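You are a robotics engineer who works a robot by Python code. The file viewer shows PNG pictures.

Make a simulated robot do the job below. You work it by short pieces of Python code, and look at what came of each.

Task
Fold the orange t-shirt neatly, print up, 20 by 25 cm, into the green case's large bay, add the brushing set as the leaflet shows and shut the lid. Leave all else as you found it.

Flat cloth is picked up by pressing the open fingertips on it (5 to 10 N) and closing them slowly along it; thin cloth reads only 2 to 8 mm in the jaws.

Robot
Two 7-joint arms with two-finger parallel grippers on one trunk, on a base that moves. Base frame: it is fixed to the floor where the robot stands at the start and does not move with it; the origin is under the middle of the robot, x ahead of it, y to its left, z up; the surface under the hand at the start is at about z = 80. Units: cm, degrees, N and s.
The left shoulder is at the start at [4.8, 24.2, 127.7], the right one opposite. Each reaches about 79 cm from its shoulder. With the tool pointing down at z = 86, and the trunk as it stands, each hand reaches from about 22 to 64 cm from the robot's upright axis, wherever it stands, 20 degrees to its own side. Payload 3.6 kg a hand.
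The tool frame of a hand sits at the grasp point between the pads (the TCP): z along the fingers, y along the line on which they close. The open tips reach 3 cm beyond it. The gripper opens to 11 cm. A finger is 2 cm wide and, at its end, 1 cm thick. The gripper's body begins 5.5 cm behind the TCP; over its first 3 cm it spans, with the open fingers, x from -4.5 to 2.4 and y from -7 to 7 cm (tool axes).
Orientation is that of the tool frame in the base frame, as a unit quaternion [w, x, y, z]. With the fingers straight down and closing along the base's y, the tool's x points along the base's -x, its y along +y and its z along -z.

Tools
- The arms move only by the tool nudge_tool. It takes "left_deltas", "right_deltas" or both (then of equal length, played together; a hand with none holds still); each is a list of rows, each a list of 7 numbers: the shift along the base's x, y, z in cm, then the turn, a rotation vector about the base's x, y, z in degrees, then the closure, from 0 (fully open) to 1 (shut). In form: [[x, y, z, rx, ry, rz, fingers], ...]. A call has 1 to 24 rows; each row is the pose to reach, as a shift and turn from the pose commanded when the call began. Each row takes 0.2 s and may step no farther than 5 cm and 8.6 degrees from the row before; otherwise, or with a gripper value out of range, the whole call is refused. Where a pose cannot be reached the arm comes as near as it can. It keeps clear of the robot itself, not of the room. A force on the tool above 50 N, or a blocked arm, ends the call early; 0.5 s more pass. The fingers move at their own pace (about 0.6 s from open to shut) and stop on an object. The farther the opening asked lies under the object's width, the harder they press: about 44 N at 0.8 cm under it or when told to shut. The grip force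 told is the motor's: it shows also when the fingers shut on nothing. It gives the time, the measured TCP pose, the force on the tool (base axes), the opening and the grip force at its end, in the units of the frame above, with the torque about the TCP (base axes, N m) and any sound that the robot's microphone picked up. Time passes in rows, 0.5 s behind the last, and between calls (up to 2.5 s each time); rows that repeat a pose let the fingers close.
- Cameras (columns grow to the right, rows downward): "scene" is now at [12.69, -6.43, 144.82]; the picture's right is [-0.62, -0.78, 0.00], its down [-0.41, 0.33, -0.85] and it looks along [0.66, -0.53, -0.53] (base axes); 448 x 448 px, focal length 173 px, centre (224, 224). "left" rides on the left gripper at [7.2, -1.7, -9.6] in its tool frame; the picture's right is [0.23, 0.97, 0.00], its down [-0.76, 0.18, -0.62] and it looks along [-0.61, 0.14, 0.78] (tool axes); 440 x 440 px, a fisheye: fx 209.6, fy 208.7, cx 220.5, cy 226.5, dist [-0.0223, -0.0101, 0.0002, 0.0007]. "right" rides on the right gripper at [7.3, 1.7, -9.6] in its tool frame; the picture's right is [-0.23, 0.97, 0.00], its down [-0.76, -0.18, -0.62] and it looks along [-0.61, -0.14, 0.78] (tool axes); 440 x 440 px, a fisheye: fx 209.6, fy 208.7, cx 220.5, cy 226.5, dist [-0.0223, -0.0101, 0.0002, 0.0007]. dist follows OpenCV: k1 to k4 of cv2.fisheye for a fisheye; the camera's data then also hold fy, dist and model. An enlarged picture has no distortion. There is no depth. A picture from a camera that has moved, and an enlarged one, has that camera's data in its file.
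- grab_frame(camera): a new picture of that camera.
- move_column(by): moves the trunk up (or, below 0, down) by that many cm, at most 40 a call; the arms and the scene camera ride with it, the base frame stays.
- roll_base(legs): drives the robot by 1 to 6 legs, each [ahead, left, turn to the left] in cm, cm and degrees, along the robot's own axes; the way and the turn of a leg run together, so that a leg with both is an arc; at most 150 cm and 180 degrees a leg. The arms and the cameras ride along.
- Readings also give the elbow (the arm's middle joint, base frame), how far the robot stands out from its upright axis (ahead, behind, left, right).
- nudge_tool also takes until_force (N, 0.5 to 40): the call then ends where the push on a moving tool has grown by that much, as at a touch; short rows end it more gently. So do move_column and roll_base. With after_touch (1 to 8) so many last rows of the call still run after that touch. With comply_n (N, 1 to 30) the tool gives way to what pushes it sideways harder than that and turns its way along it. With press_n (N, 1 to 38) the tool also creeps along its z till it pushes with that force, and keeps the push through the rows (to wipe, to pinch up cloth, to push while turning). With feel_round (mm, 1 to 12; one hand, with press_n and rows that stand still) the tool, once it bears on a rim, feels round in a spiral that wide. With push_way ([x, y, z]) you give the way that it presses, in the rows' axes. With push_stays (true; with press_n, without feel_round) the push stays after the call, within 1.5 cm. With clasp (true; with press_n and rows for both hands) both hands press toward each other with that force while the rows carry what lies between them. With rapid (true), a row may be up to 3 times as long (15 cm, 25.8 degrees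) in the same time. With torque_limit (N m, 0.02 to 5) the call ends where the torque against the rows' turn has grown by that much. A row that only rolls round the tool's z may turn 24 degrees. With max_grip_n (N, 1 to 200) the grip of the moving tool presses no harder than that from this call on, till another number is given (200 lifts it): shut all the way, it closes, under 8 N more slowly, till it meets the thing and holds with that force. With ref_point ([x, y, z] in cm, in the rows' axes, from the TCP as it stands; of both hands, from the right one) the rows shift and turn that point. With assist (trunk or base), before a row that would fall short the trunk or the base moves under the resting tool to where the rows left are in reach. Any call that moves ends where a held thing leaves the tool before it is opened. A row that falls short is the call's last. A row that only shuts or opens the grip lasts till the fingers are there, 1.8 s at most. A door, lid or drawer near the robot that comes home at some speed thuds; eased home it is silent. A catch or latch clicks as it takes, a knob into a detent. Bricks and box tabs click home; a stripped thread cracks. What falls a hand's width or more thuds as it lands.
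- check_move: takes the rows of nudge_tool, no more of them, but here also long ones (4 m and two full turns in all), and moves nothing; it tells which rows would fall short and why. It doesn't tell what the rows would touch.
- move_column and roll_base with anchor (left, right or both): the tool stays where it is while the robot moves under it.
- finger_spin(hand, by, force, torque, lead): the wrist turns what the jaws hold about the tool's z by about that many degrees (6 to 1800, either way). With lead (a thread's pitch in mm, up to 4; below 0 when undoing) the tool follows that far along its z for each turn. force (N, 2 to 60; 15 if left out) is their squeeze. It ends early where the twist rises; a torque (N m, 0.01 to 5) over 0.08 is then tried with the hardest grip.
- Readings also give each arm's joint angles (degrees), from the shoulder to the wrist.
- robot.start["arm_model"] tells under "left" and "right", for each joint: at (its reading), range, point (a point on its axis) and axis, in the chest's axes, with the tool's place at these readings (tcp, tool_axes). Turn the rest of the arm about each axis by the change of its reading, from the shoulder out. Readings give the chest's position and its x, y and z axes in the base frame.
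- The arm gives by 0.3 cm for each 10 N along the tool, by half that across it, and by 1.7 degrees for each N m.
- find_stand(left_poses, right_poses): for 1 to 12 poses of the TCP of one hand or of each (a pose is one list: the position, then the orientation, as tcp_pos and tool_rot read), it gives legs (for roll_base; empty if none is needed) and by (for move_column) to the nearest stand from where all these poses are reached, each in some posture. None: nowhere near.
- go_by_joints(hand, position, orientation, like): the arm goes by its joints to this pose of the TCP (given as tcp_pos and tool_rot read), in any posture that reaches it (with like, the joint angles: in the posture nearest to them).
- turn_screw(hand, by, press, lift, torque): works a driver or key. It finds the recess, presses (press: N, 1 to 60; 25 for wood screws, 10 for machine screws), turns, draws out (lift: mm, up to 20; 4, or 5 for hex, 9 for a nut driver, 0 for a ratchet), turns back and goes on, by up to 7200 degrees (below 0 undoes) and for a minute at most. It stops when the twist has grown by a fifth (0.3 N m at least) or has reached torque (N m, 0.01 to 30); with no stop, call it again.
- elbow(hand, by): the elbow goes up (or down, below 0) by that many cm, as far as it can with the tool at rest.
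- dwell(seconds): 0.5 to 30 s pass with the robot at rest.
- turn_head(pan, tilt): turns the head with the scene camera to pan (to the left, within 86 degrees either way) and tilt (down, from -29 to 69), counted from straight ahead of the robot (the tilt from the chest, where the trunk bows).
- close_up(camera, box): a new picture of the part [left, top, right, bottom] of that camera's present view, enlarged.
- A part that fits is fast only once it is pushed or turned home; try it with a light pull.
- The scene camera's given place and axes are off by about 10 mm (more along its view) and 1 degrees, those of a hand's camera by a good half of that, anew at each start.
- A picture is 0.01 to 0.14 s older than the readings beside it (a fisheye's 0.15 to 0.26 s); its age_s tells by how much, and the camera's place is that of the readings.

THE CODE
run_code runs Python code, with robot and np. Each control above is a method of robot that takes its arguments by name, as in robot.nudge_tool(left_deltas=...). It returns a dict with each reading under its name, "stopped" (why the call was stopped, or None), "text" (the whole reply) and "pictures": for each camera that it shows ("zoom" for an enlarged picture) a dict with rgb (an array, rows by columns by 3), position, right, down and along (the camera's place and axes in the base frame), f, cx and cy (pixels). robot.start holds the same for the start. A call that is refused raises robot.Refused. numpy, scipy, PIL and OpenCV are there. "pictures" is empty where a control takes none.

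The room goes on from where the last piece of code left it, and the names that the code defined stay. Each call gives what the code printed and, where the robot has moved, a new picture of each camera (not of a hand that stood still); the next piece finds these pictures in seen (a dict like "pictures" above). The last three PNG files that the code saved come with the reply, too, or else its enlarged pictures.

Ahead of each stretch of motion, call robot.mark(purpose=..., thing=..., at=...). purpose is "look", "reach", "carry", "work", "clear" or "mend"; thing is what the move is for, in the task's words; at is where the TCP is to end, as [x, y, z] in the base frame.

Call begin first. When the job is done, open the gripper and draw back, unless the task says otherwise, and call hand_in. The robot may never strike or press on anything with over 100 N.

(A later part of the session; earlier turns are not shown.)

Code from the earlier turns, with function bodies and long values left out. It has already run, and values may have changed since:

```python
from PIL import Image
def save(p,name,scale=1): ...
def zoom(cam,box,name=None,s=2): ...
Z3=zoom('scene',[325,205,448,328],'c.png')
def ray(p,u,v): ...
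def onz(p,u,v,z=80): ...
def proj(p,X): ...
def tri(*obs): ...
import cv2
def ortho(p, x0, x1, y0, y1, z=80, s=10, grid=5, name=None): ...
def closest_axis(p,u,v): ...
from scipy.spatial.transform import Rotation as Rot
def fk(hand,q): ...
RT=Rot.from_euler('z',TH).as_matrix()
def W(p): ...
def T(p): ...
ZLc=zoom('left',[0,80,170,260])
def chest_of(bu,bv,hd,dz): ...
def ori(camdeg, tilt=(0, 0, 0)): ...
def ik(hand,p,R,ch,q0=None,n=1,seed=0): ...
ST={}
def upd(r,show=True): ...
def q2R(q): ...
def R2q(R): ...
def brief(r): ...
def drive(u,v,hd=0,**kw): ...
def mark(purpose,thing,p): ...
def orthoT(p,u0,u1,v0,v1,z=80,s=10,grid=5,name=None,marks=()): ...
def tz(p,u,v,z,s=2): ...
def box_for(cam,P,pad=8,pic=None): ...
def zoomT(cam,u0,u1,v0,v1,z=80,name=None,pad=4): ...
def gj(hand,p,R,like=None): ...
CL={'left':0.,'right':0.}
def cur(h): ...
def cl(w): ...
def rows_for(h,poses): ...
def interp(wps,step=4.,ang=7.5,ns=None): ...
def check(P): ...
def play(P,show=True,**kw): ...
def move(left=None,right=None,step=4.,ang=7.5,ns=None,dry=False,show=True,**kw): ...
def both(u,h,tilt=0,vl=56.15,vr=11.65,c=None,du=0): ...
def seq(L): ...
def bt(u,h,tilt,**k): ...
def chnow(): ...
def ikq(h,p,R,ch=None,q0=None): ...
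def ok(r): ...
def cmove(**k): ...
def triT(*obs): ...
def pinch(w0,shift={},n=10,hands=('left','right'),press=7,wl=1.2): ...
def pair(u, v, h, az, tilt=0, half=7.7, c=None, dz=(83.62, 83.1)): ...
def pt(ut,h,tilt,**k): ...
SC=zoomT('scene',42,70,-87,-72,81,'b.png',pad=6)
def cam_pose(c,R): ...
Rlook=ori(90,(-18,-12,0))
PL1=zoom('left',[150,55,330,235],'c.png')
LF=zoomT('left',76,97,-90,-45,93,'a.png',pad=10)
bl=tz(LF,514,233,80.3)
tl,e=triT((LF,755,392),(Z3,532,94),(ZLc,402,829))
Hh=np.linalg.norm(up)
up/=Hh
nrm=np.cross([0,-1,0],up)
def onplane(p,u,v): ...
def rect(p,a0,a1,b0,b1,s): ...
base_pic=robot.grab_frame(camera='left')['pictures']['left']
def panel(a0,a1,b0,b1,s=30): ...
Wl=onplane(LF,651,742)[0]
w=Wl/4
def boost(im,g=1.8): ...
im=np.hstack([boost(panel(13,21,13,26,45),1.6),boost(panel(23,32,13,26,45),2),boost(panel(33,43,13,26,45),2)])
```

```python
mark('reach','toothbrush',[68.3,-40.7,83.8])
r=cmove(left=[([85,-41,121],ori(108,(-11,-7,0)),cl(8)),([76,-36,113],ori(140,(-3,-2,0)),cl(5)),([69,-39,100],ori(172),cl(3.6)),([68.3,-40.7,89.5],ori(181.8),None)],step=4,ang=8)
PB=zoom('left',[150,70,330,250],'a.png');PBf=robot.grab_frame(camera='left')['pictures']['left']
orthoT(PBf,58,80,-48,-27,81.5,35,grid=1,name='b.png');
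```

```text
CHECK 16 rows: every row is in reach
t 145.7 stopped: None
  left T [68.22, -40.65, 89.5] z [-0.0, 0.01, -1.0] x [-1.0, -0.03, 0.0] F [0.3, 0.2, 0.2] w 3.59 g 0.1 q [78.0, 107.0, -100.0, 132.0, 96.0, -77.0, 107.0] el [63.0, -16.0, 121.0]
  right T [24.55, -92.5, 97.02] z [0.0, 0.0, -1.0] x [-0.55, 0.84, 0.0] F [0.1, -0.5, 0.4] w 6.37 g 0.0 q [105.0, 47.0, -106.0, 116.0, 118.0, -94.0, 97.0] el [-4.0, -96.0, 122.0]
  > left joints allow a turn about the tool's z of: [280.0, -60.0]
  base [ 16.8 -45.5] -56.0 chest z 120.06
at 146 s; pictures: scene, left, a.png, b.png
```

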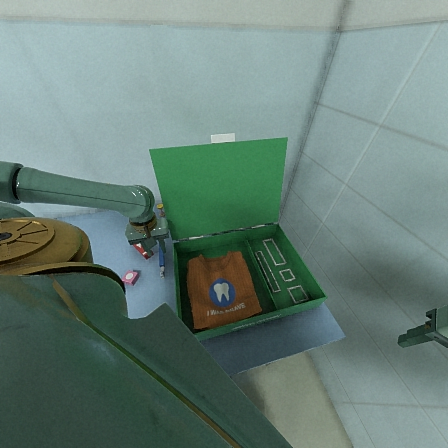

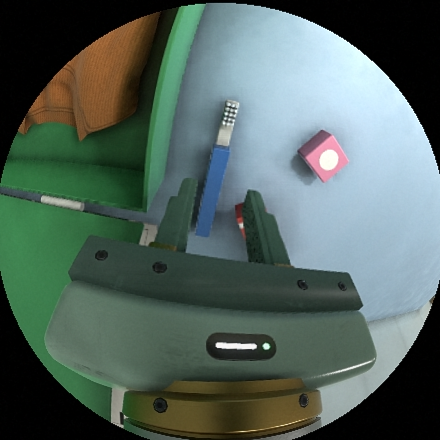

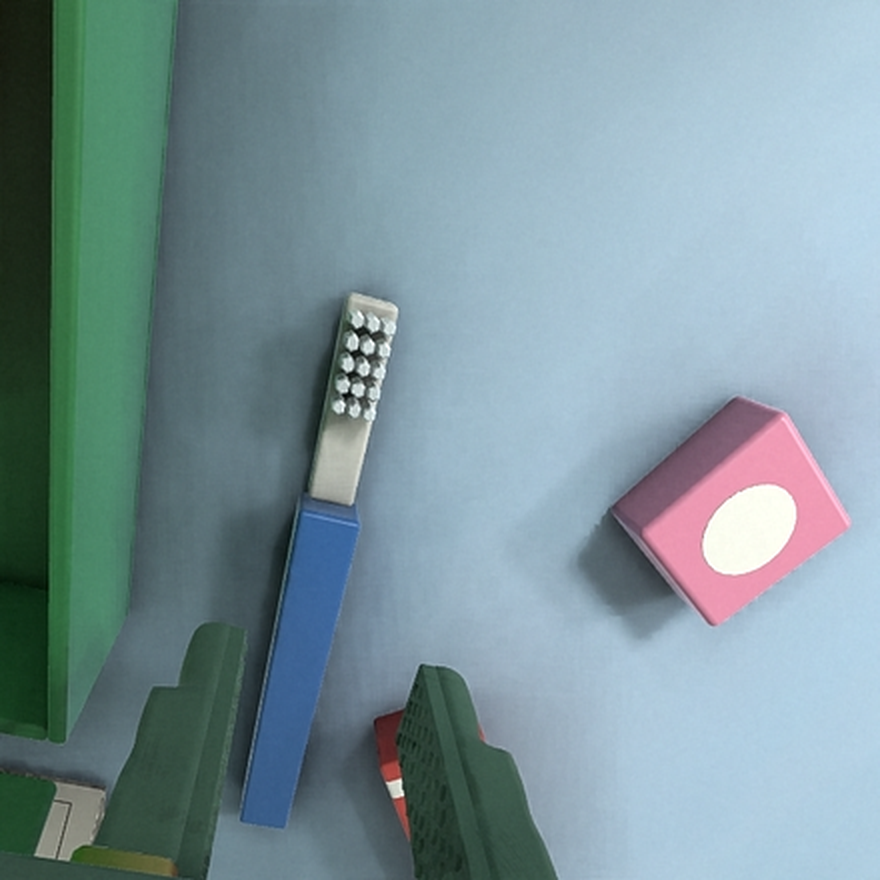

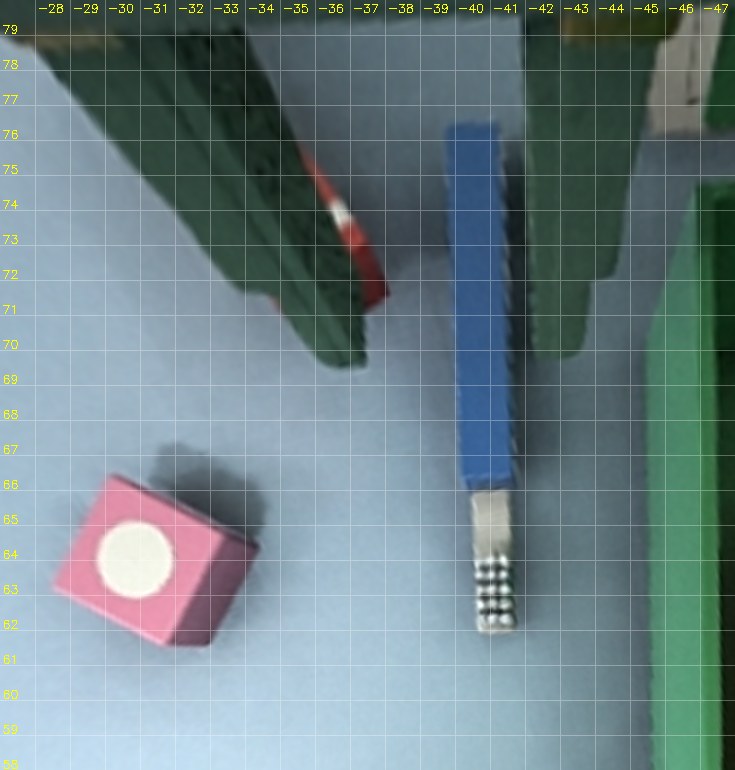

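```python
def toolpts(h,P):
    p=np.array(ST[h+'_tcp_pos']);R=q2R(ST[h+'_tool_rot']);return np.array([p+R@np.array(x,float) for x in P])
def intool(h,X):
    p=np.array(ST[h+'_tcp_pos']);R=q2R(ST[h+'_tool_rot']);return R.T@(W(X)-p)
w=ST['left_width']/2
print(2*proj(PB,toolpts('left',[[1,-w,3],[1,w,3],[-1,w,3]])))
zt=ST['left_tcp_pos'][2]-3
for uv in[(246,630),(421,664),(397,738)]: print(intool('left',tz(PB,*uv,zt)))
print('handle end',triT((PB,243,823),(PL1,287,698)),triT((PB,284,828),(PL1,314,690)))
print('handle front top',triT((PB,302,510),(PL1,206,494)),triT((PB,358,521),(PL1,235,484)))
print('head tip',triT((PB,374,298),(PL1,173,372)))
print('floss disc',triT((PB,749,530),(PL1,423,337)))
print('floss corners',[triT((PB,*a),(PL1,*b)) for a,b in[((786,414),(389,265)),((851,522),(483,287)),((714,626),(455,404)),((644,535),(366,387))]])
print('floss bottom corners',tz(PB,737,397,80.3),tz(PB,612,512,80.3))
```

```text
[[243.28 627.1 ]
 [422.3  664.94]
 [393.5  745.5 ]]
[ 0.95 -1.73  2.99]
[1.01 1.77 3.01]
[-0.8   1.81  3.01]
handle end (array([ 76.71, -41.17,  81.43]), [0.11, 0.11]) (array([ 76.9 , -39.72,  81.04]), [0.08, 0.08])
handle front top (array([ 66.6 , -41.55,  80.58]), [0.03, 0.03]) (array([ 66.6 , -40.11,  80.45]), [0.04, 0.04])
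head tip (array([ 62.01, -41.08,  79.9 ]), [0.04, 0.04])
floss disc (array([ 64.04, -30.98,  81.66]), [0.07, 0.07])
floss corners [(array([ 61.62, -31.72,  81.61]), [0.07, 0.07]), (array([ 63.28, -28.47,  81.37]), [0.09, 0.09]), (array([ 66.56, -30.15,  81.42]), [0.09, 0.09]), (array([ 64.82, -33.5 ,  81.82]), [0.12, 0.12])]
floss bottom corners [ 61.57 -32.25  80.3 ] [ 64.7  -33.78  80.3 ]
at 146 s; pictures: none, as the robot has not moved
```

```python
def height(p,bot,top,z0,s=2):
    B=tz(p,*bot,z0,s);o,d=ray(p,top[0]/s,top[1]/s);o=T(o);d=T(d)
    t=((B-o)[:2]@d[:2])/(d[:2]@d[:2]);return round(float((o+t*d)[2]-z0),2),B
PB2=zoom('left',[195,130,245,180],'a.png')
print('floss',height(PB,(737,397),(786,414),80.2),height(PB,(612,512),(644,535),80.2))
print('handle',height(PB,(303,494),(302,510),80.2))
print('rails',height(SC,(462,530),(455,516),80.5),height(SC,(525,753),(529,735),80.5))
for z in(81.2,81.5): print(z,[tz(PB,*uv,z) for uv in[(243,823),(284,828),(302,510),(358,521)]],tz(PB,374,296,z-.6))
```

```text
floss (2.18, array([ 61.57, -32.2 ,  80.2 ])) (2.04, array([ 64.72, -33.73,  80.2 ]))
handle (1.31, array([ 66.35, -41.61,  80.2 ]))
rails (0.45, array([ 51.02, -80.06,  80.5 ])) (1.0, array([ 44.03, -79.48,  80.5 ]))
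81.2 [array([ 76.82, -41.07,  81.2 ]), array([ 76.69, -39.69,  81.2 ]), array([ 66.44, -41.6 ,  81.2 ]), array([ 66.34, -40.19,  81.2 ])] [ 61.9  -41.14  80.6 ]
81.5 [array([ 76.55, -41.09,  81.5 ]), array([ 76.43, -39.74,  81.5 ]), array([ 66.35, -41.61,  81.5 ]), array([ 66.26, -40.23,  81.5 ])] [ 61.89 -41.16  80.9 ]
at 146 s; pictures: a.png
```

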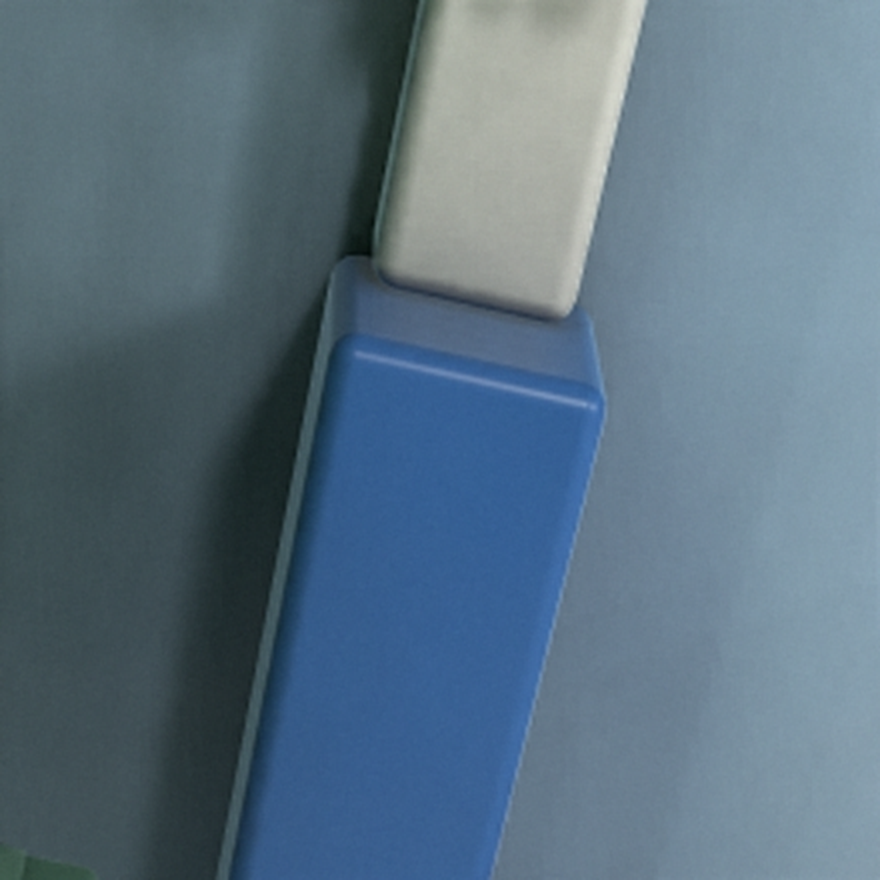

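```python
def shut(h,n=15,rows=2):
    r=upd(robot.nudge_tool(**{h+'_deltas':[[0,0,0,0,0,0,1]]*rows},max_grip_n=n));CL[h]=1.;return r
r=move(left=[([68.3,-40.82,85.2],ori(182.9),cl(3.0)),([68.3,-40.82,83.65],None,None)],ns=[2,2])
shut('left',15)
G=zoom('left',[130,40,330,240],'a.png')
```

```text
t 146.9 stopped: None
  left T [68.31, -40.78, 83.67] z [0.0, -0.0, -1.0] x [-1.0, -0.05, -0.0] F [0.0, 0.1, -0.1] w 3.0 g 0.1 q [74.0, 100.0, -108.0, 126.0, 84.0, -64.0, 109.0] el [65.0, -18.0, 120.0]
  right T [24.55, -92.51, 97.01] z [0.0, 0.0, -1.0] x [-0.55, 0.84, 0.0] F [0.3, -0.5, 0.2] w 6.37 g 0.0 q [105.0, 47.0, -106.0, 116.0, 118.0, -94.0, 97.0] el [-4.0, -96.0, 122.0]
  > left joints allow a turn about the tool's z of: [280.0, -60.0]
  base [ 16.8 -45.5] -56.0 chest z 120.06
t 148.6 stopped: None
  left T [68.31, -40.77, 83.67] z [0.01, -0.0, -1.0] x [-1.0, -0.05, -0.01] F [0.1, 0.4, 0.3] w 1.54 g 12.6 q [74.0, 100.0, -108.0, 126.0, 83.0, -64.0, 109.0] el [65.0, -18.0, 120.0]
  right T [24.56, -92.51, 97.01] z [0.0, 0.0, -1.0] x [-0.55, 0.84, 0.0] F [0.3, -0.4, 0.2] w 6.37 g 0.0 q [105.0, 47.0, -106.0, 116.0, 118.0, -94.0, 97.0] el [-4.0, -96.0, 122.0]
  > left_mean force: [0.01, 0.12, 0.34]
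  > right_mean force: [0.27, -0.45, 0.17]
  > left joints allow a turn about the tool's z of: [280.0, -60.0]
  base [ 16.8 -45.5] -56.0 chest z 120.06
at 149 s; pictures: scene, left, a.png
```

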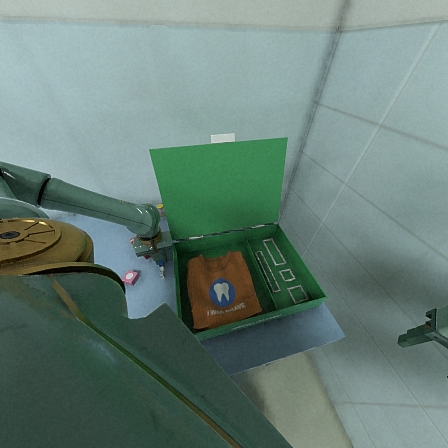

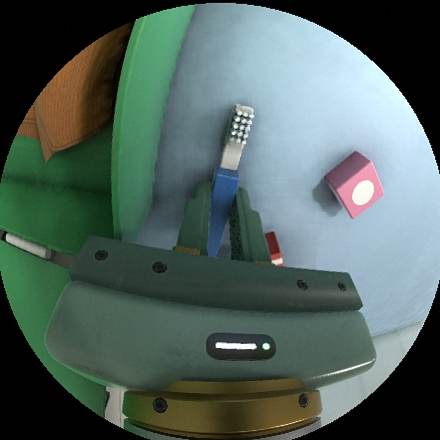

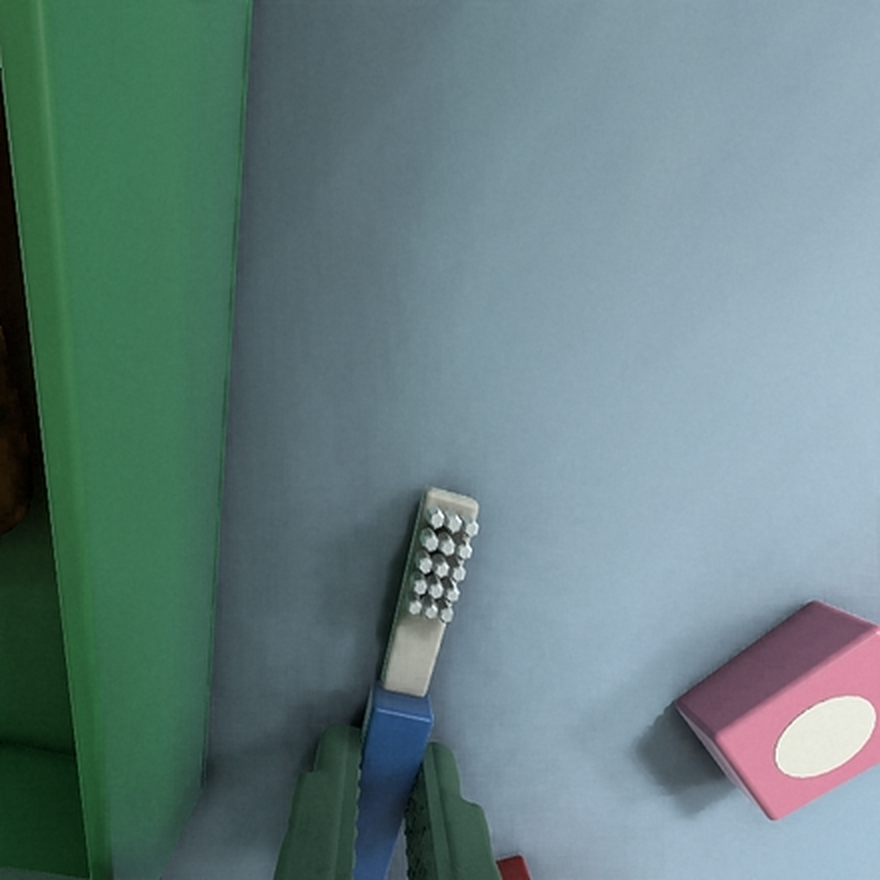

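```python
print('floss bottom',triT((G,814,600),(PB,737,397)),triT((G,677,707),(PB,612,512)))
print('floss top',triT((G,774,821),(PB,714,626)),triT((G,716,739),(PB,644,535)),triT((G,826,737),(PB,749,530)))
for z in(80.6,80.9): print('head tip in tool',intool('left',tz(G,453,491,z)))
print('handle front',intool('left',tz(G,403,711,81.4)), 'end',intool('left',[76.65,-40.41,81.4]))
Lc=[([68,-40.8,88],None,None),([65,-42,93.5],ori(165),None),([59,-53,95],ori(110),None),([56.5,-67,94.5],ori(50),None),([56.6,-76.3,92],ori(5),None),([56.6,-76.4,87.5],ori(0),None)]
move(left=Lc,step=4,ang=8.4,dry=True);
```

```text
floss bottom (array([ 61.6 , -31.82,  79.51]), [0.02, 0.02]) (array([ 64.77, -33.64,  79.99]), [0.01, 0.01])
floss top (array([ 66.39, -30.36,  81.74]), [0.01, 0.01]) (array([ 64.75, -33.39,  81.66]), [0.02, 0.02]) (array([ 63.94, -31.09,  81.85]), [0.01, 0.01])
head tip in tool [ 6.44 -0.04  3.02]
head tip in tool [ 6.46 -0.07  2.72]
handle front [2.04 0.05 2.25] end [-8.33 -0.06  2.34]
CHECK 28 rows: left hand would fall short: row 23, 24 (row 23: joint 3, 7 at its end (1 is at the shoulder); short by 0.9 cm and 138.0 degrees; another posture of the arm reaches the last pose; with assist the robot looks for a place from which the rows are in reach)
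at 149 s; pictures: scene
```

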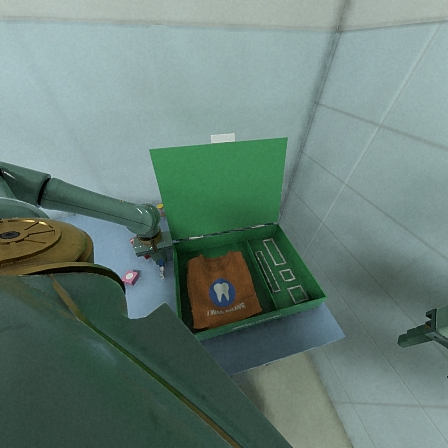

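```python
def rows_for(h,poses):
    p0,R0=cur(h);out=[];last=np.zeros(3)
    for p,R,c in poses:
        rv=np.degrees(Rot.from_matrix(R@R0.T).as_rotvec());n=np.linalg.norm(rv)
        if n>1e-6:
            alt=rv*(n-360)/n
            if np.linalg.norm(alt-last)<np.linalg.norm(rv-last): rv=alt
        last=rv
        out.append([float(x) for x in np.r_[W(np.array(p)-p0),W(rv),c]])
    return out
mark('carry','toothbrush to its cradle',[56.6,-76.5,84.2])
r=cmove(left=Lc,step=4,ang=8.4)
H=zoom('left',[130,40,350,260],'a.png');Hf=robot.grab_frame(camera='left')['pictures']['left']
orthoT(Hf,40,72,-88,-68,81.0,28,grid=1,name='b.png');
```

```text
CHECK 28 rows: every row is in reach
t 155.1 stopped: None
  left T [56.54, -76.32, 87.38] z [-0.0, -0.0, -1.0] x [1.0, 0.0, -0.0] F [0.0, 0.2, 0.2] w 1.54 g 12.7 q [72.0, 35.0, -79.0, 98.0, 103.0, -107.0, -28.0] el [67.0, -50.0, 108.0]
  right T [24.55, -92.53, 97.0] z [0.0, 0.0, -1.0] x [-0.55, 0.84, 0.0] F [0.2, -0.5, 0.1] w 6.37 g 0.0 q [105.0, 47.0, -106.0, 116.0, 118.0, -94.0, 98.0] el [-4.0, -96.0, 122.0]
  > left joints allow a turn about the tool's z of: [150.0, -200.0]
  base [ 16.8 -45.6] -56.0 chest z 119.99
at 155 s; pictures: scene, left, a.png, b.png
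```

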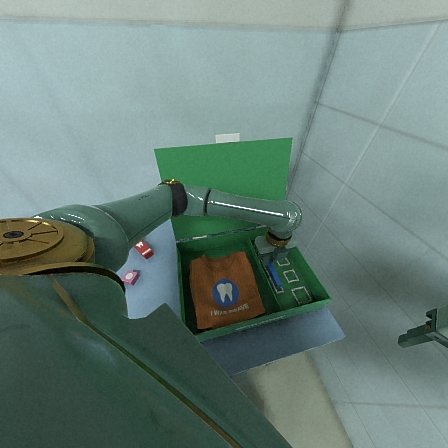

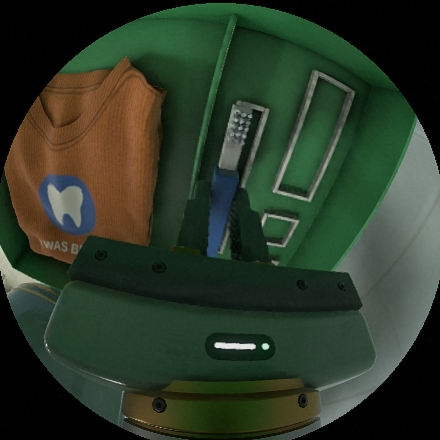

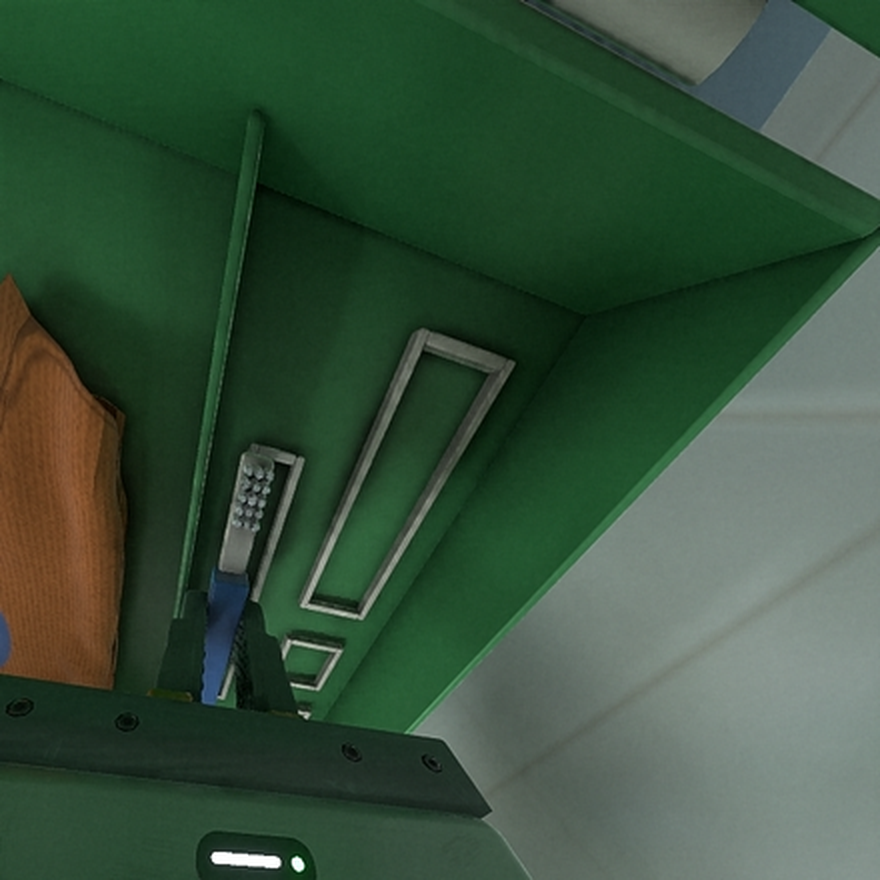

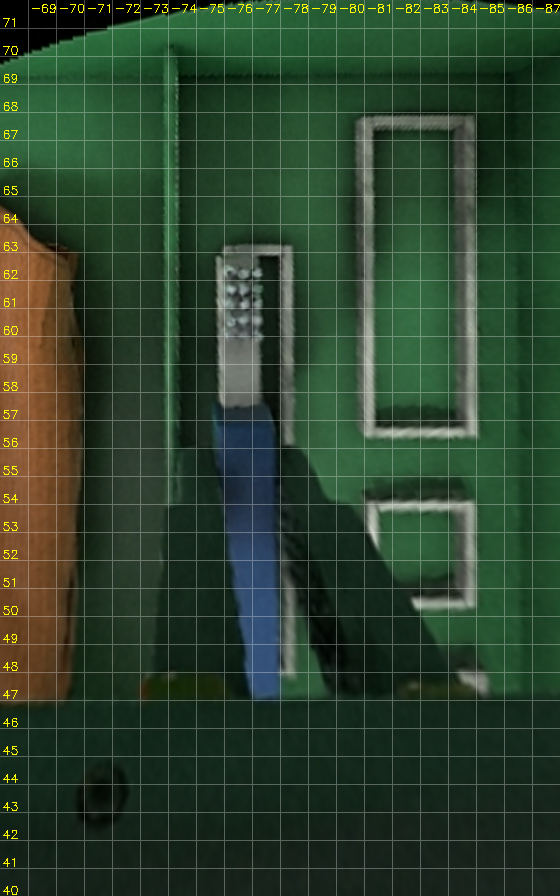

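```python
r=move(left=[([56.28,-76.18,85.4],ori(0),None)],ns=[3])
H2=zoom('left',[180,80,300,200],'a.png');H2f=robot.grab_frame(camera='left')['pictures']['left']
Image.fromarray(np.hstack([orthoT(p,46,70,-86,-72,80.7,36,grid=1) for p in (H,zoom('left',[130,40,350,260]))])).save('b.png')
```

```text
t 156.1 stopped: None
  left T [56.33, -76.21, 85.54] z [0.0, -0.0, -1.0] x [1.0, 0.0, 0.0] F [-0.3, -1.4, 1.6] w 1.54 g 12.4 q [69.0, 35.0, -79.0, 98.0, 99.0, -105.0, -30.0] el [67.0, -49.0, 107.0]
  right T [24.54, -92.54, 96.99] z [0.0, 0.0, -1.0] x [-0.55, 0.84, 0.0] F [0.2, -0.7, 0.2] w 6.37 g 0.1 q [105.0, 47.0, -106.0, 116.0, 118.0, -94.0, 98.0] el [-4.0, -96.0, 122.0]
  > left joints allow a turn about the tool's z of: [140.0, -200.0]
  base [ 16.8 -45.6] -56.0 chest z 119.99
at 156 s; pictures: scene, left, a.png, b.png
```

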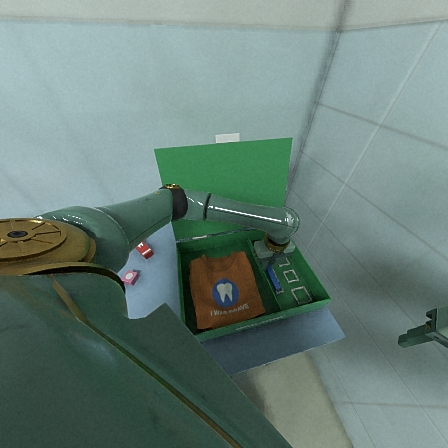

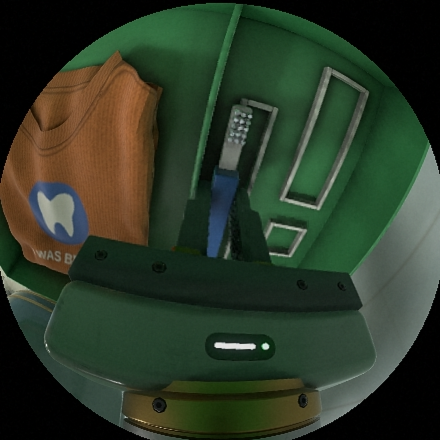

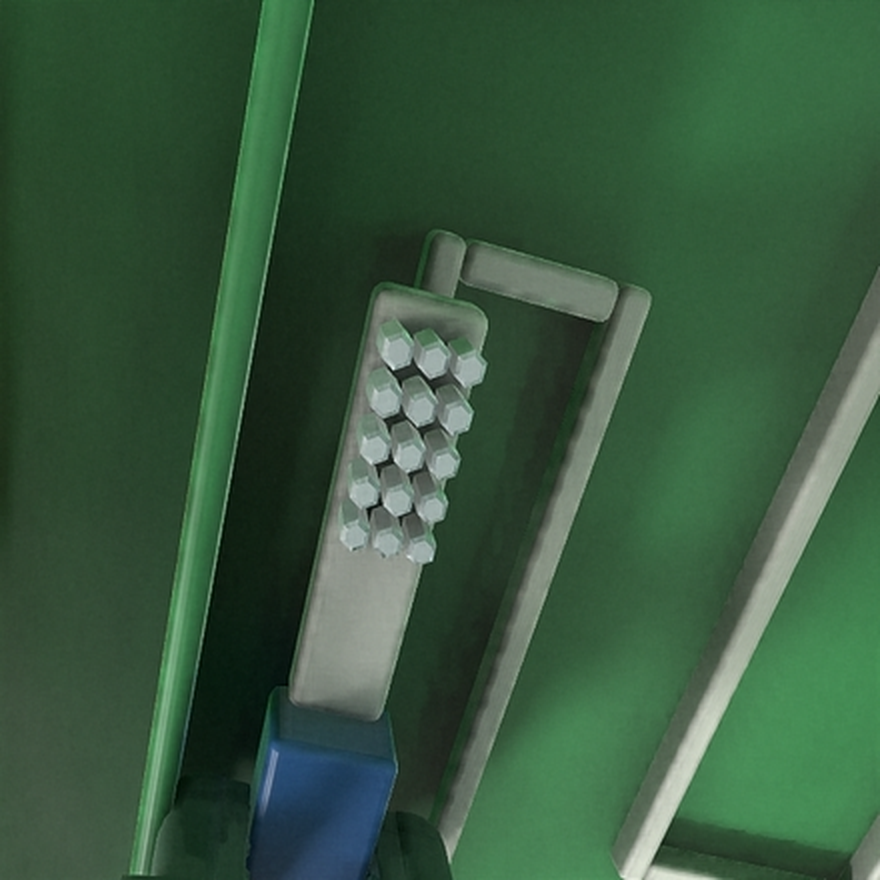

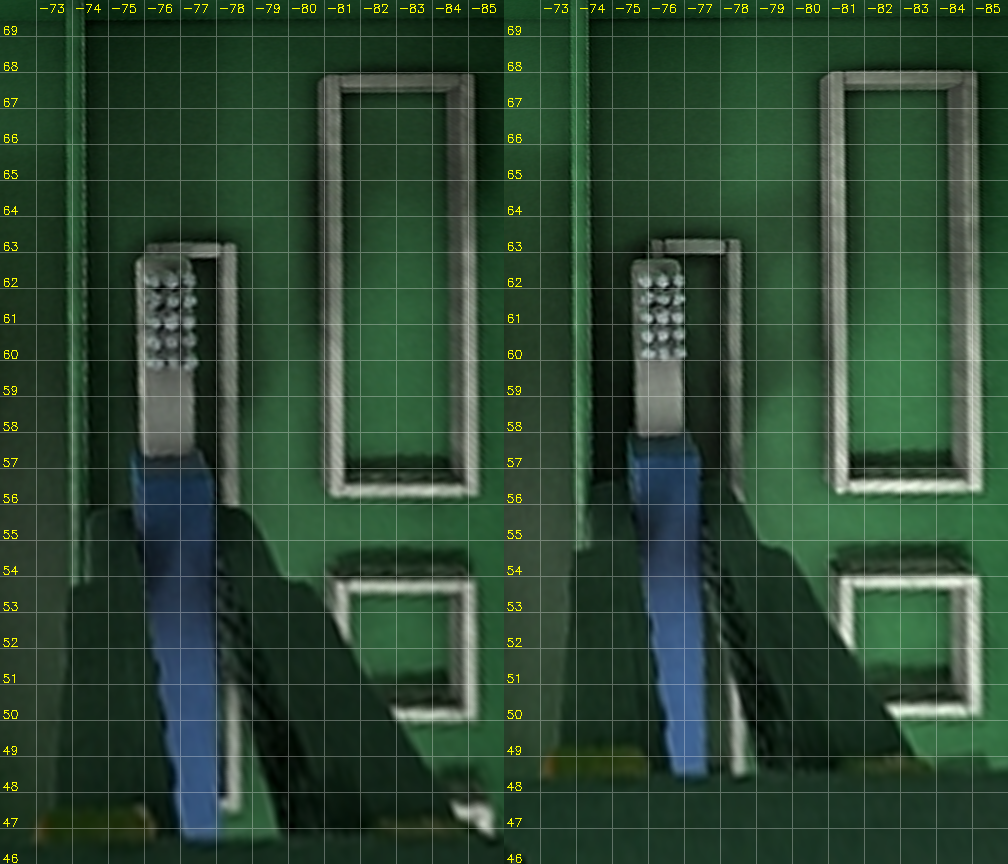

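```python
r=move(left=[([56.3,-77.28,85.3],ori(0),None)],ns=[2])
H2=zoom('left',[180,80,300,200],'a.png');H3=zoom('left',[130,40,350,260])
orthoT(H3,46,70,-86,-72,80.7,36,grid=1,name='b.png');zoomT('scene',46,65,-80,-74,81,'c.png',pad=4);
```

```text
t 156.9 stopped: None
  left T [56.3, -77.25, 85.18] z [-0.0, 0.0, -1.0] x [1.0, -0.01, -0.0] F [0.2, -0.1, 0.2] w 1.54 g 12.9 q [70.0, 33.0, -79.0, 94.0, 99.0, -105.0, -31.0] el [67.0, -50.0, 107.0]
  right T [24.56, -92.52, 97.0] z [0.0, 0.0, -1.0] x [-0.55, 0.84, 0.0] F [0.2, -0.6, 0.1] w 6.37 g 0.0 q [105.0, 47.0, -106.0, 116.0, 118.0, -94.0, 98.0] el [-4.0, -96.0, 122.0]
  > left joints allow a turn about the tool's z of: [140.0, -200.0]
  base [ 16.8 -45.5] -56.0 chest z 119.99
at 157 s; pictures: scene, left, a.png, b.png, c.png
```

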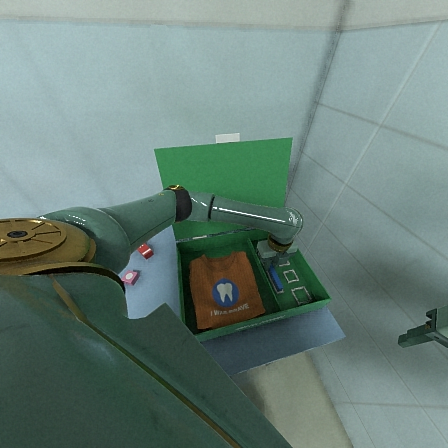

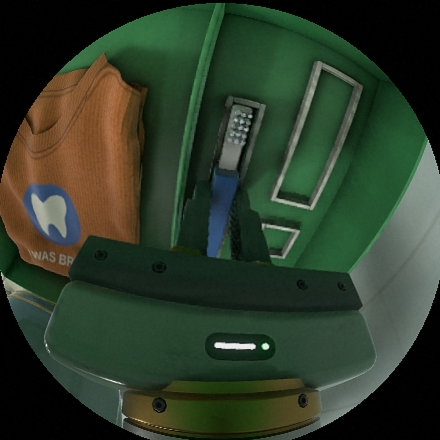

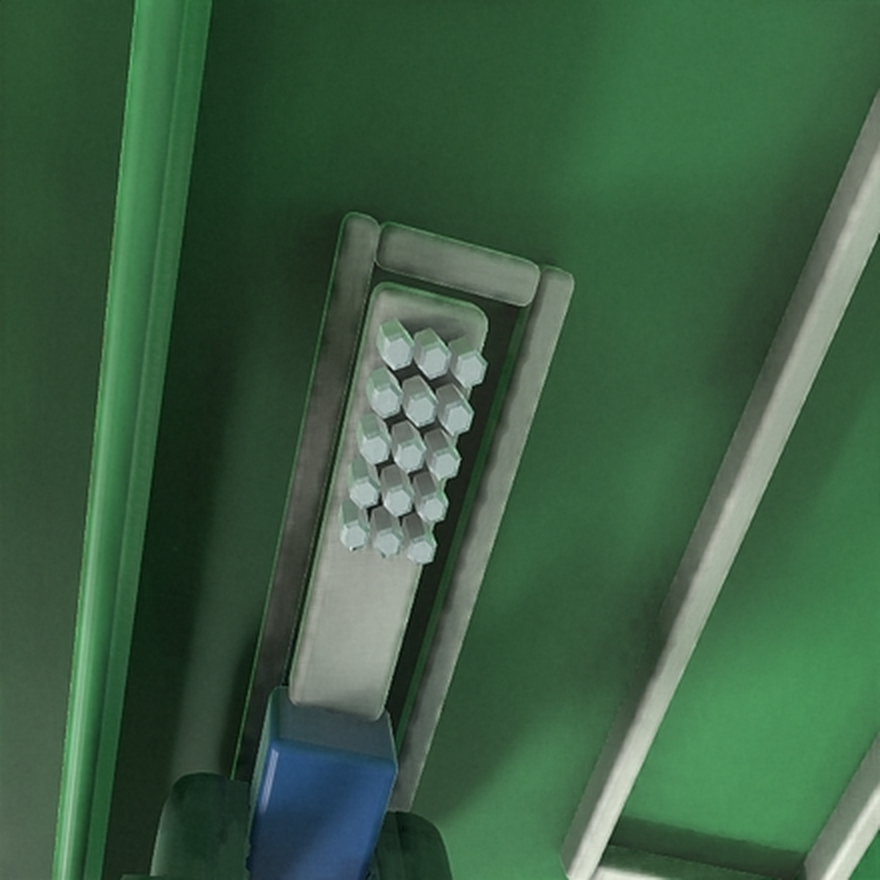

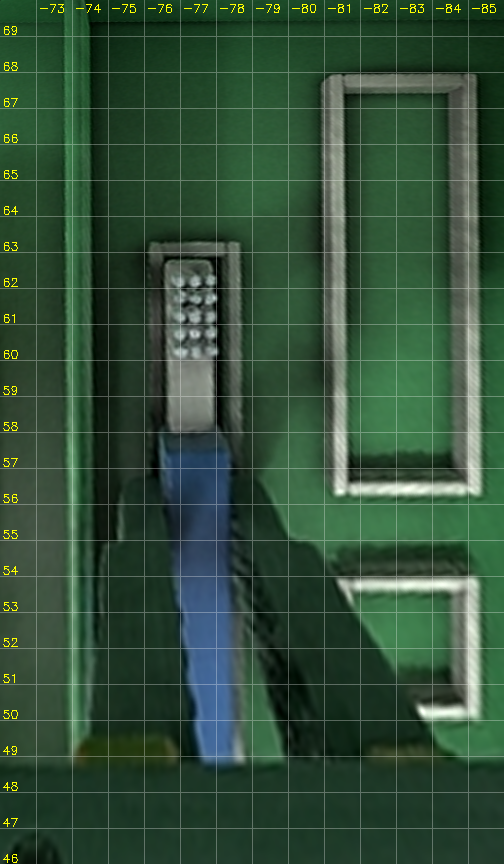

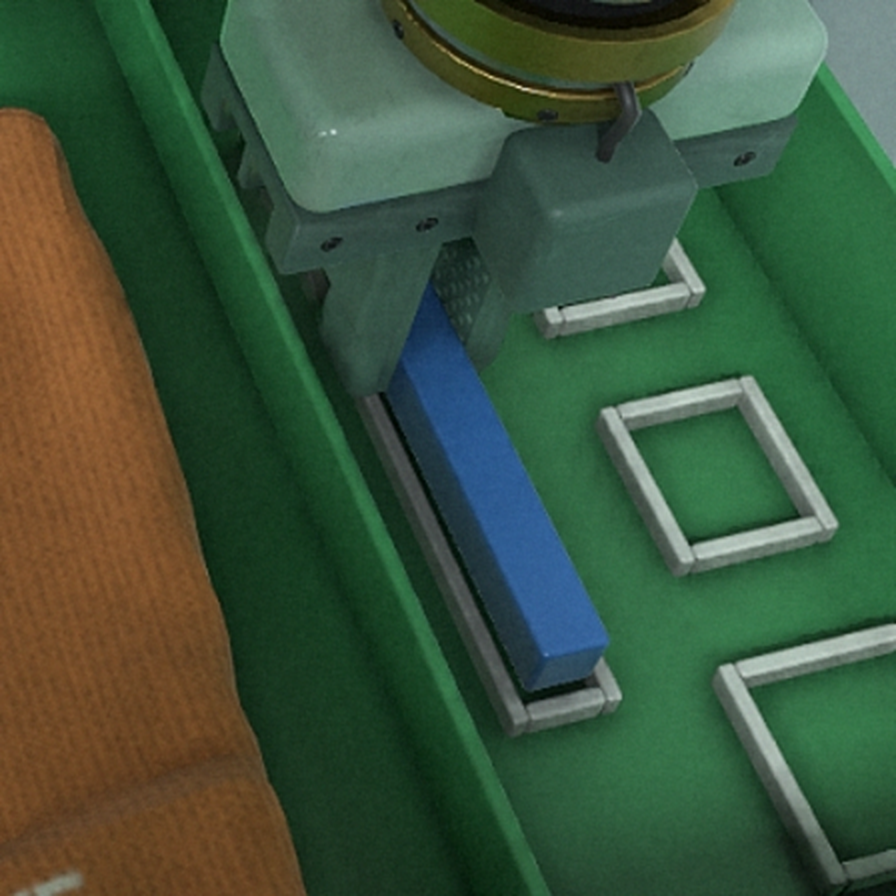

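```python
r=move(left=[([56.27,-77.42,85.0],ori(0.4),None),([56.27,-77.42,83.7],None,None)],ns=[1,5],until_force=2.5)
H2=zoom('left',[180,80,300,200],'a.png');zoomT('scene',46,65,-80,-74,81,'c.png',pad=4);
```

```text
t 158.4 stopped: stopped in row 5 (left hand): the force on the tool changed by as much as was asked; the commanded pose now lies on the row's line, as far along as the tool got
  left T [56.31, -77.42, 84.51] z [-0.0, 0.0, -1.0] x [1.0, 0.01, -0.0] F [-0.3, 2.0, 2.1] w 1.52 g 12.9 q [69.0, 32.0, -79.0, 93.0, 98.0, -104.0, -31.0] el [66.0, -50.0, 107.0]
  right T [24.53, -92.5, 97.0] z [0.0, 0.0, -1.0] x [-0.55, 0.84, 0.0] F [0.3, -0.6, 0.2] w 6.37 g 0.1 q [105.0, 47.0, -106.0, 116.0, 118.0, -94.0, 98.0] el [-4.0, -96.0, 122.0]
  > left joints allow a turn about the tool's z of: [140.0, -200.0]
  > stopped in row 5 (left hand): the force on the tool changed by as much as was asked; the commanded pose now lies on the row's line, as far along as the tool got
  base [ 16.8 -45.5] -56.0 chest z 119.99
at 158 s; pictures: scene, left, a.png, c.png
```

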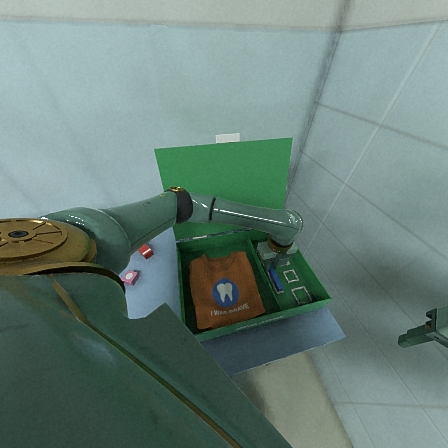

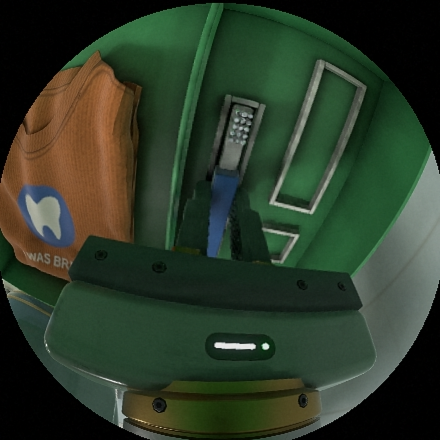

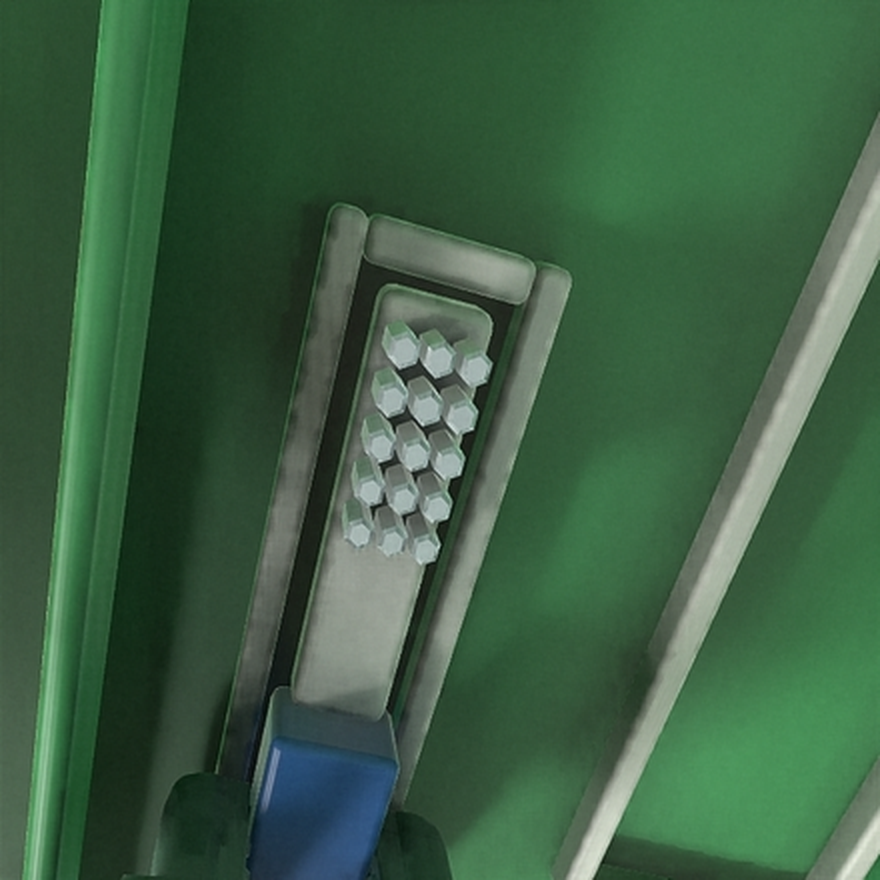

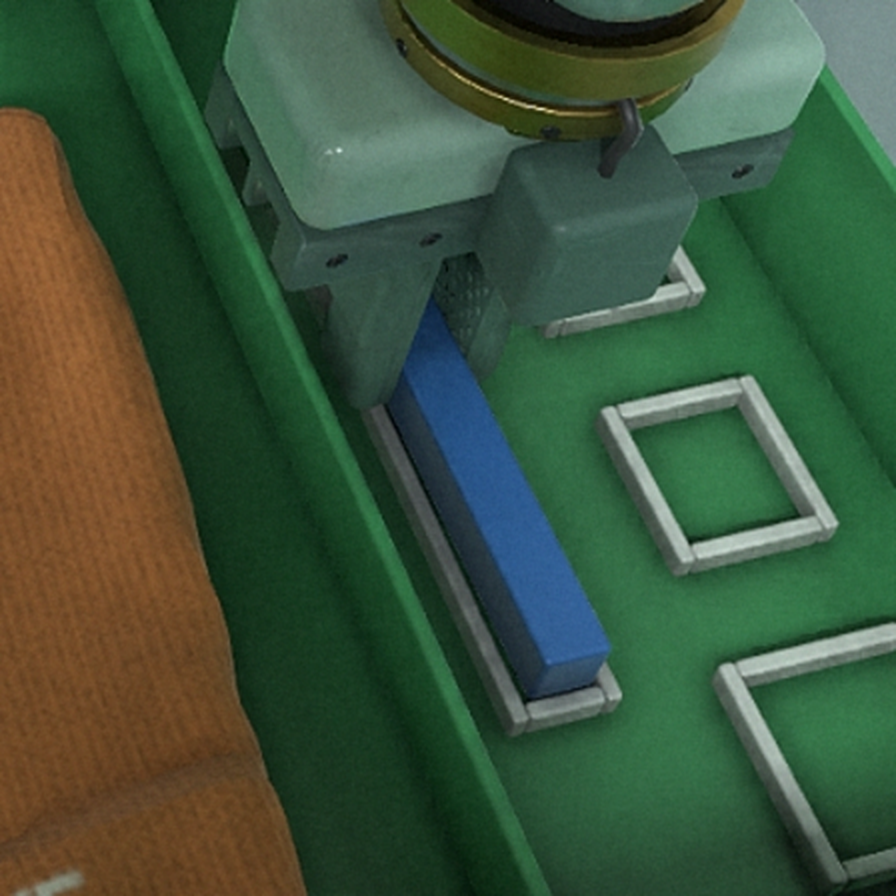

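```python
r=move(left=[([56.38,-77.27,84.55],ori(0),None),([56.38,-77.27,83.7],None,None)],ns=[1,4],until_force=3)
H2=zoom('left',[180,80,300,200],'a.png');zoomT('scene',46,58,-80,-74,81,'c.png',pad=2);
```

```text
t 159.6 stopped: stopped in row 4 (left hand): the force on the tool changed by as much as was asked; the commanded pose now lies on the row's line, as far along as the tool got
  left T [56.41, -77.34, 84.54] z [-0.0, -0.0, -1.0] x [1.0, 0.01, -0.0] F [-0.8, -0.5, 2.0] w 1.54 g 12.8 q [69.0, 32.0, -79.0, 93.0, 98.0, -104.0, -31.0] el [66.0, -50.0, 107.0]
  right T [24.52, -92.52, 97.0] z [0.0, 0.0, -1.0] x [-0.55, 0.84, 0.0] F [0.1, -0.6, 0.2] w 6.37 g 0.0 q [105.0, 47.0, -106.0, 116.0, 118.0, -94.0, 98.0] el [-4.0, -96.0, 122.0]
  > left joints allow a turn about the tool's z of: [140.0, -200.0]
  > stopped in row 4 (left hand): the force on the tool changed by as much as was asked; the commanded pose now lies on the row's line, as far along as the tool got
  base [ 16.8 -45.6] -56.0 chest z 119.99
at 160 s; pictures: scene, a.png, c.png
```

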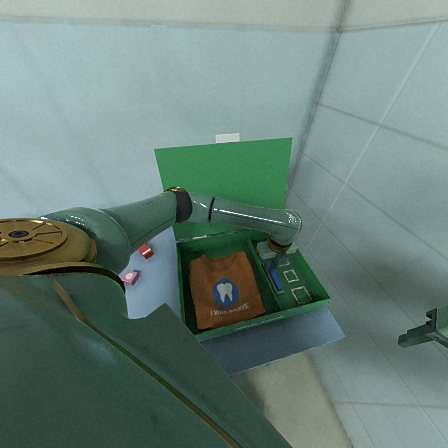

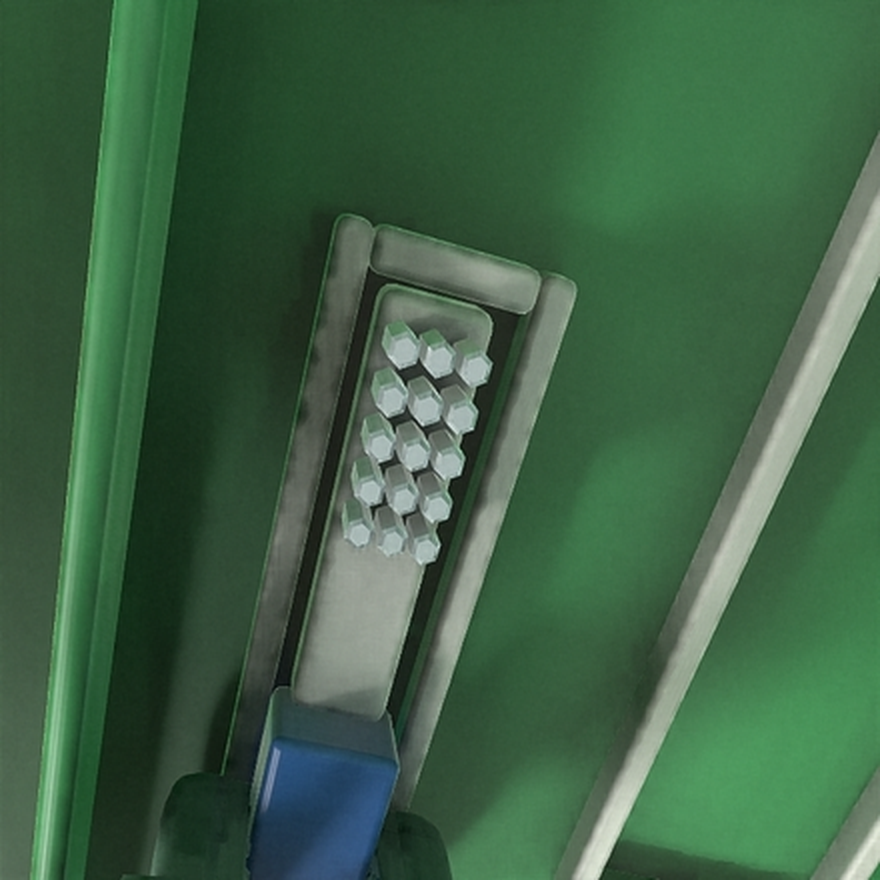

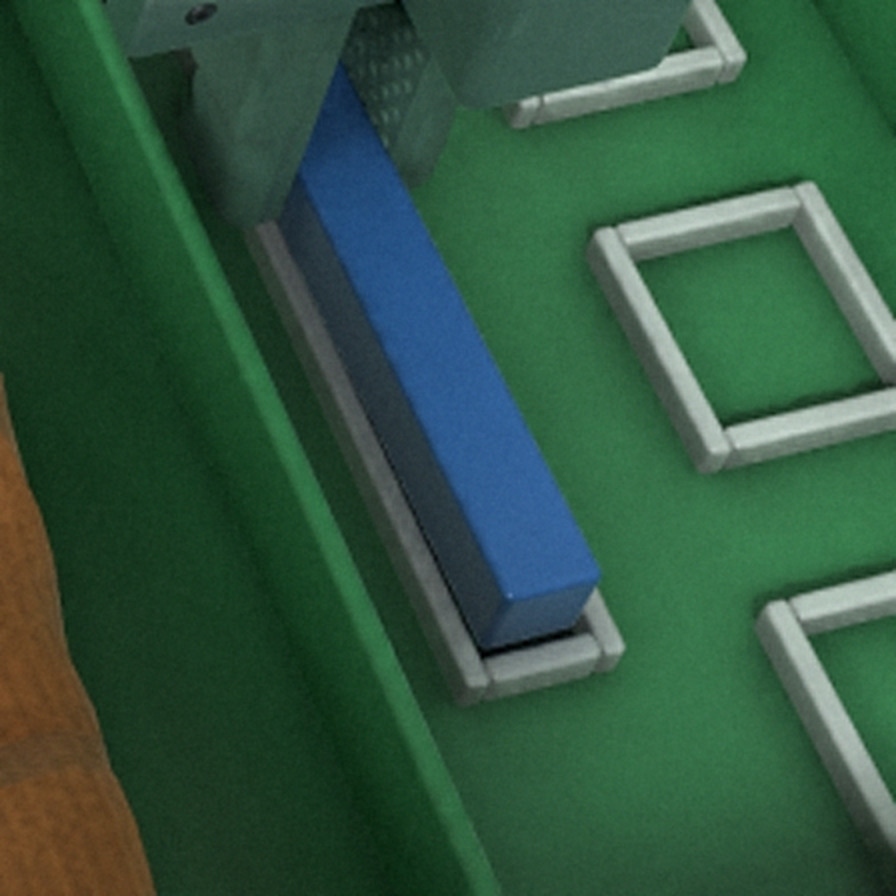

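```python
print(ST['left_ft_torque'])
mark('clear','toothbrush',[57,-77,92])
r=move(left=[([56.33,-77.34,84.6],None,cl(2.4)),([56.33,-77.34,87],None,None),([57,-76.5,92],ori(10),None)],ns=[2,2,2])
H4=zoom('left',[150,60,330,240],'a.png');zoomT('scene',46,65,-80,-74,81,'c.png',pad=3);
```

```text
[-0.05, 0.01, 0.0]
t 161.7 stopped: None
  left T [56.99, -76.44, 91.97] z [0.01, -0.0, -1.0] x [0.99, 0.16, 0.01] F [0.1, 0.3, 0.2] w 2.43 g 0.0 q [78.0, 37.0, -80.0, 101.0, 110.0, -111.0, -15.0] el [68.0, -50.0, 111.0]
  right T [24.55, -92.53, 96.99] z [0.0, 0.0, -1.0] x [-0.55, 0.84, 0.0] F [0.1, -0.6, 0.0] w 6.37 g 0.0 q [105.0, 47.0, -106.0, 116.0, 118.0, -94.0, 98.0] el [-4.0, -96.0, 122.0]
  > left joints allow a turn about the tool's z of: [180.0, -210.0]
  base [ 16.8 -45.6] -56.0 chest z 119.99
at 162 s; pictures: scene, left, a.png, c.png
```

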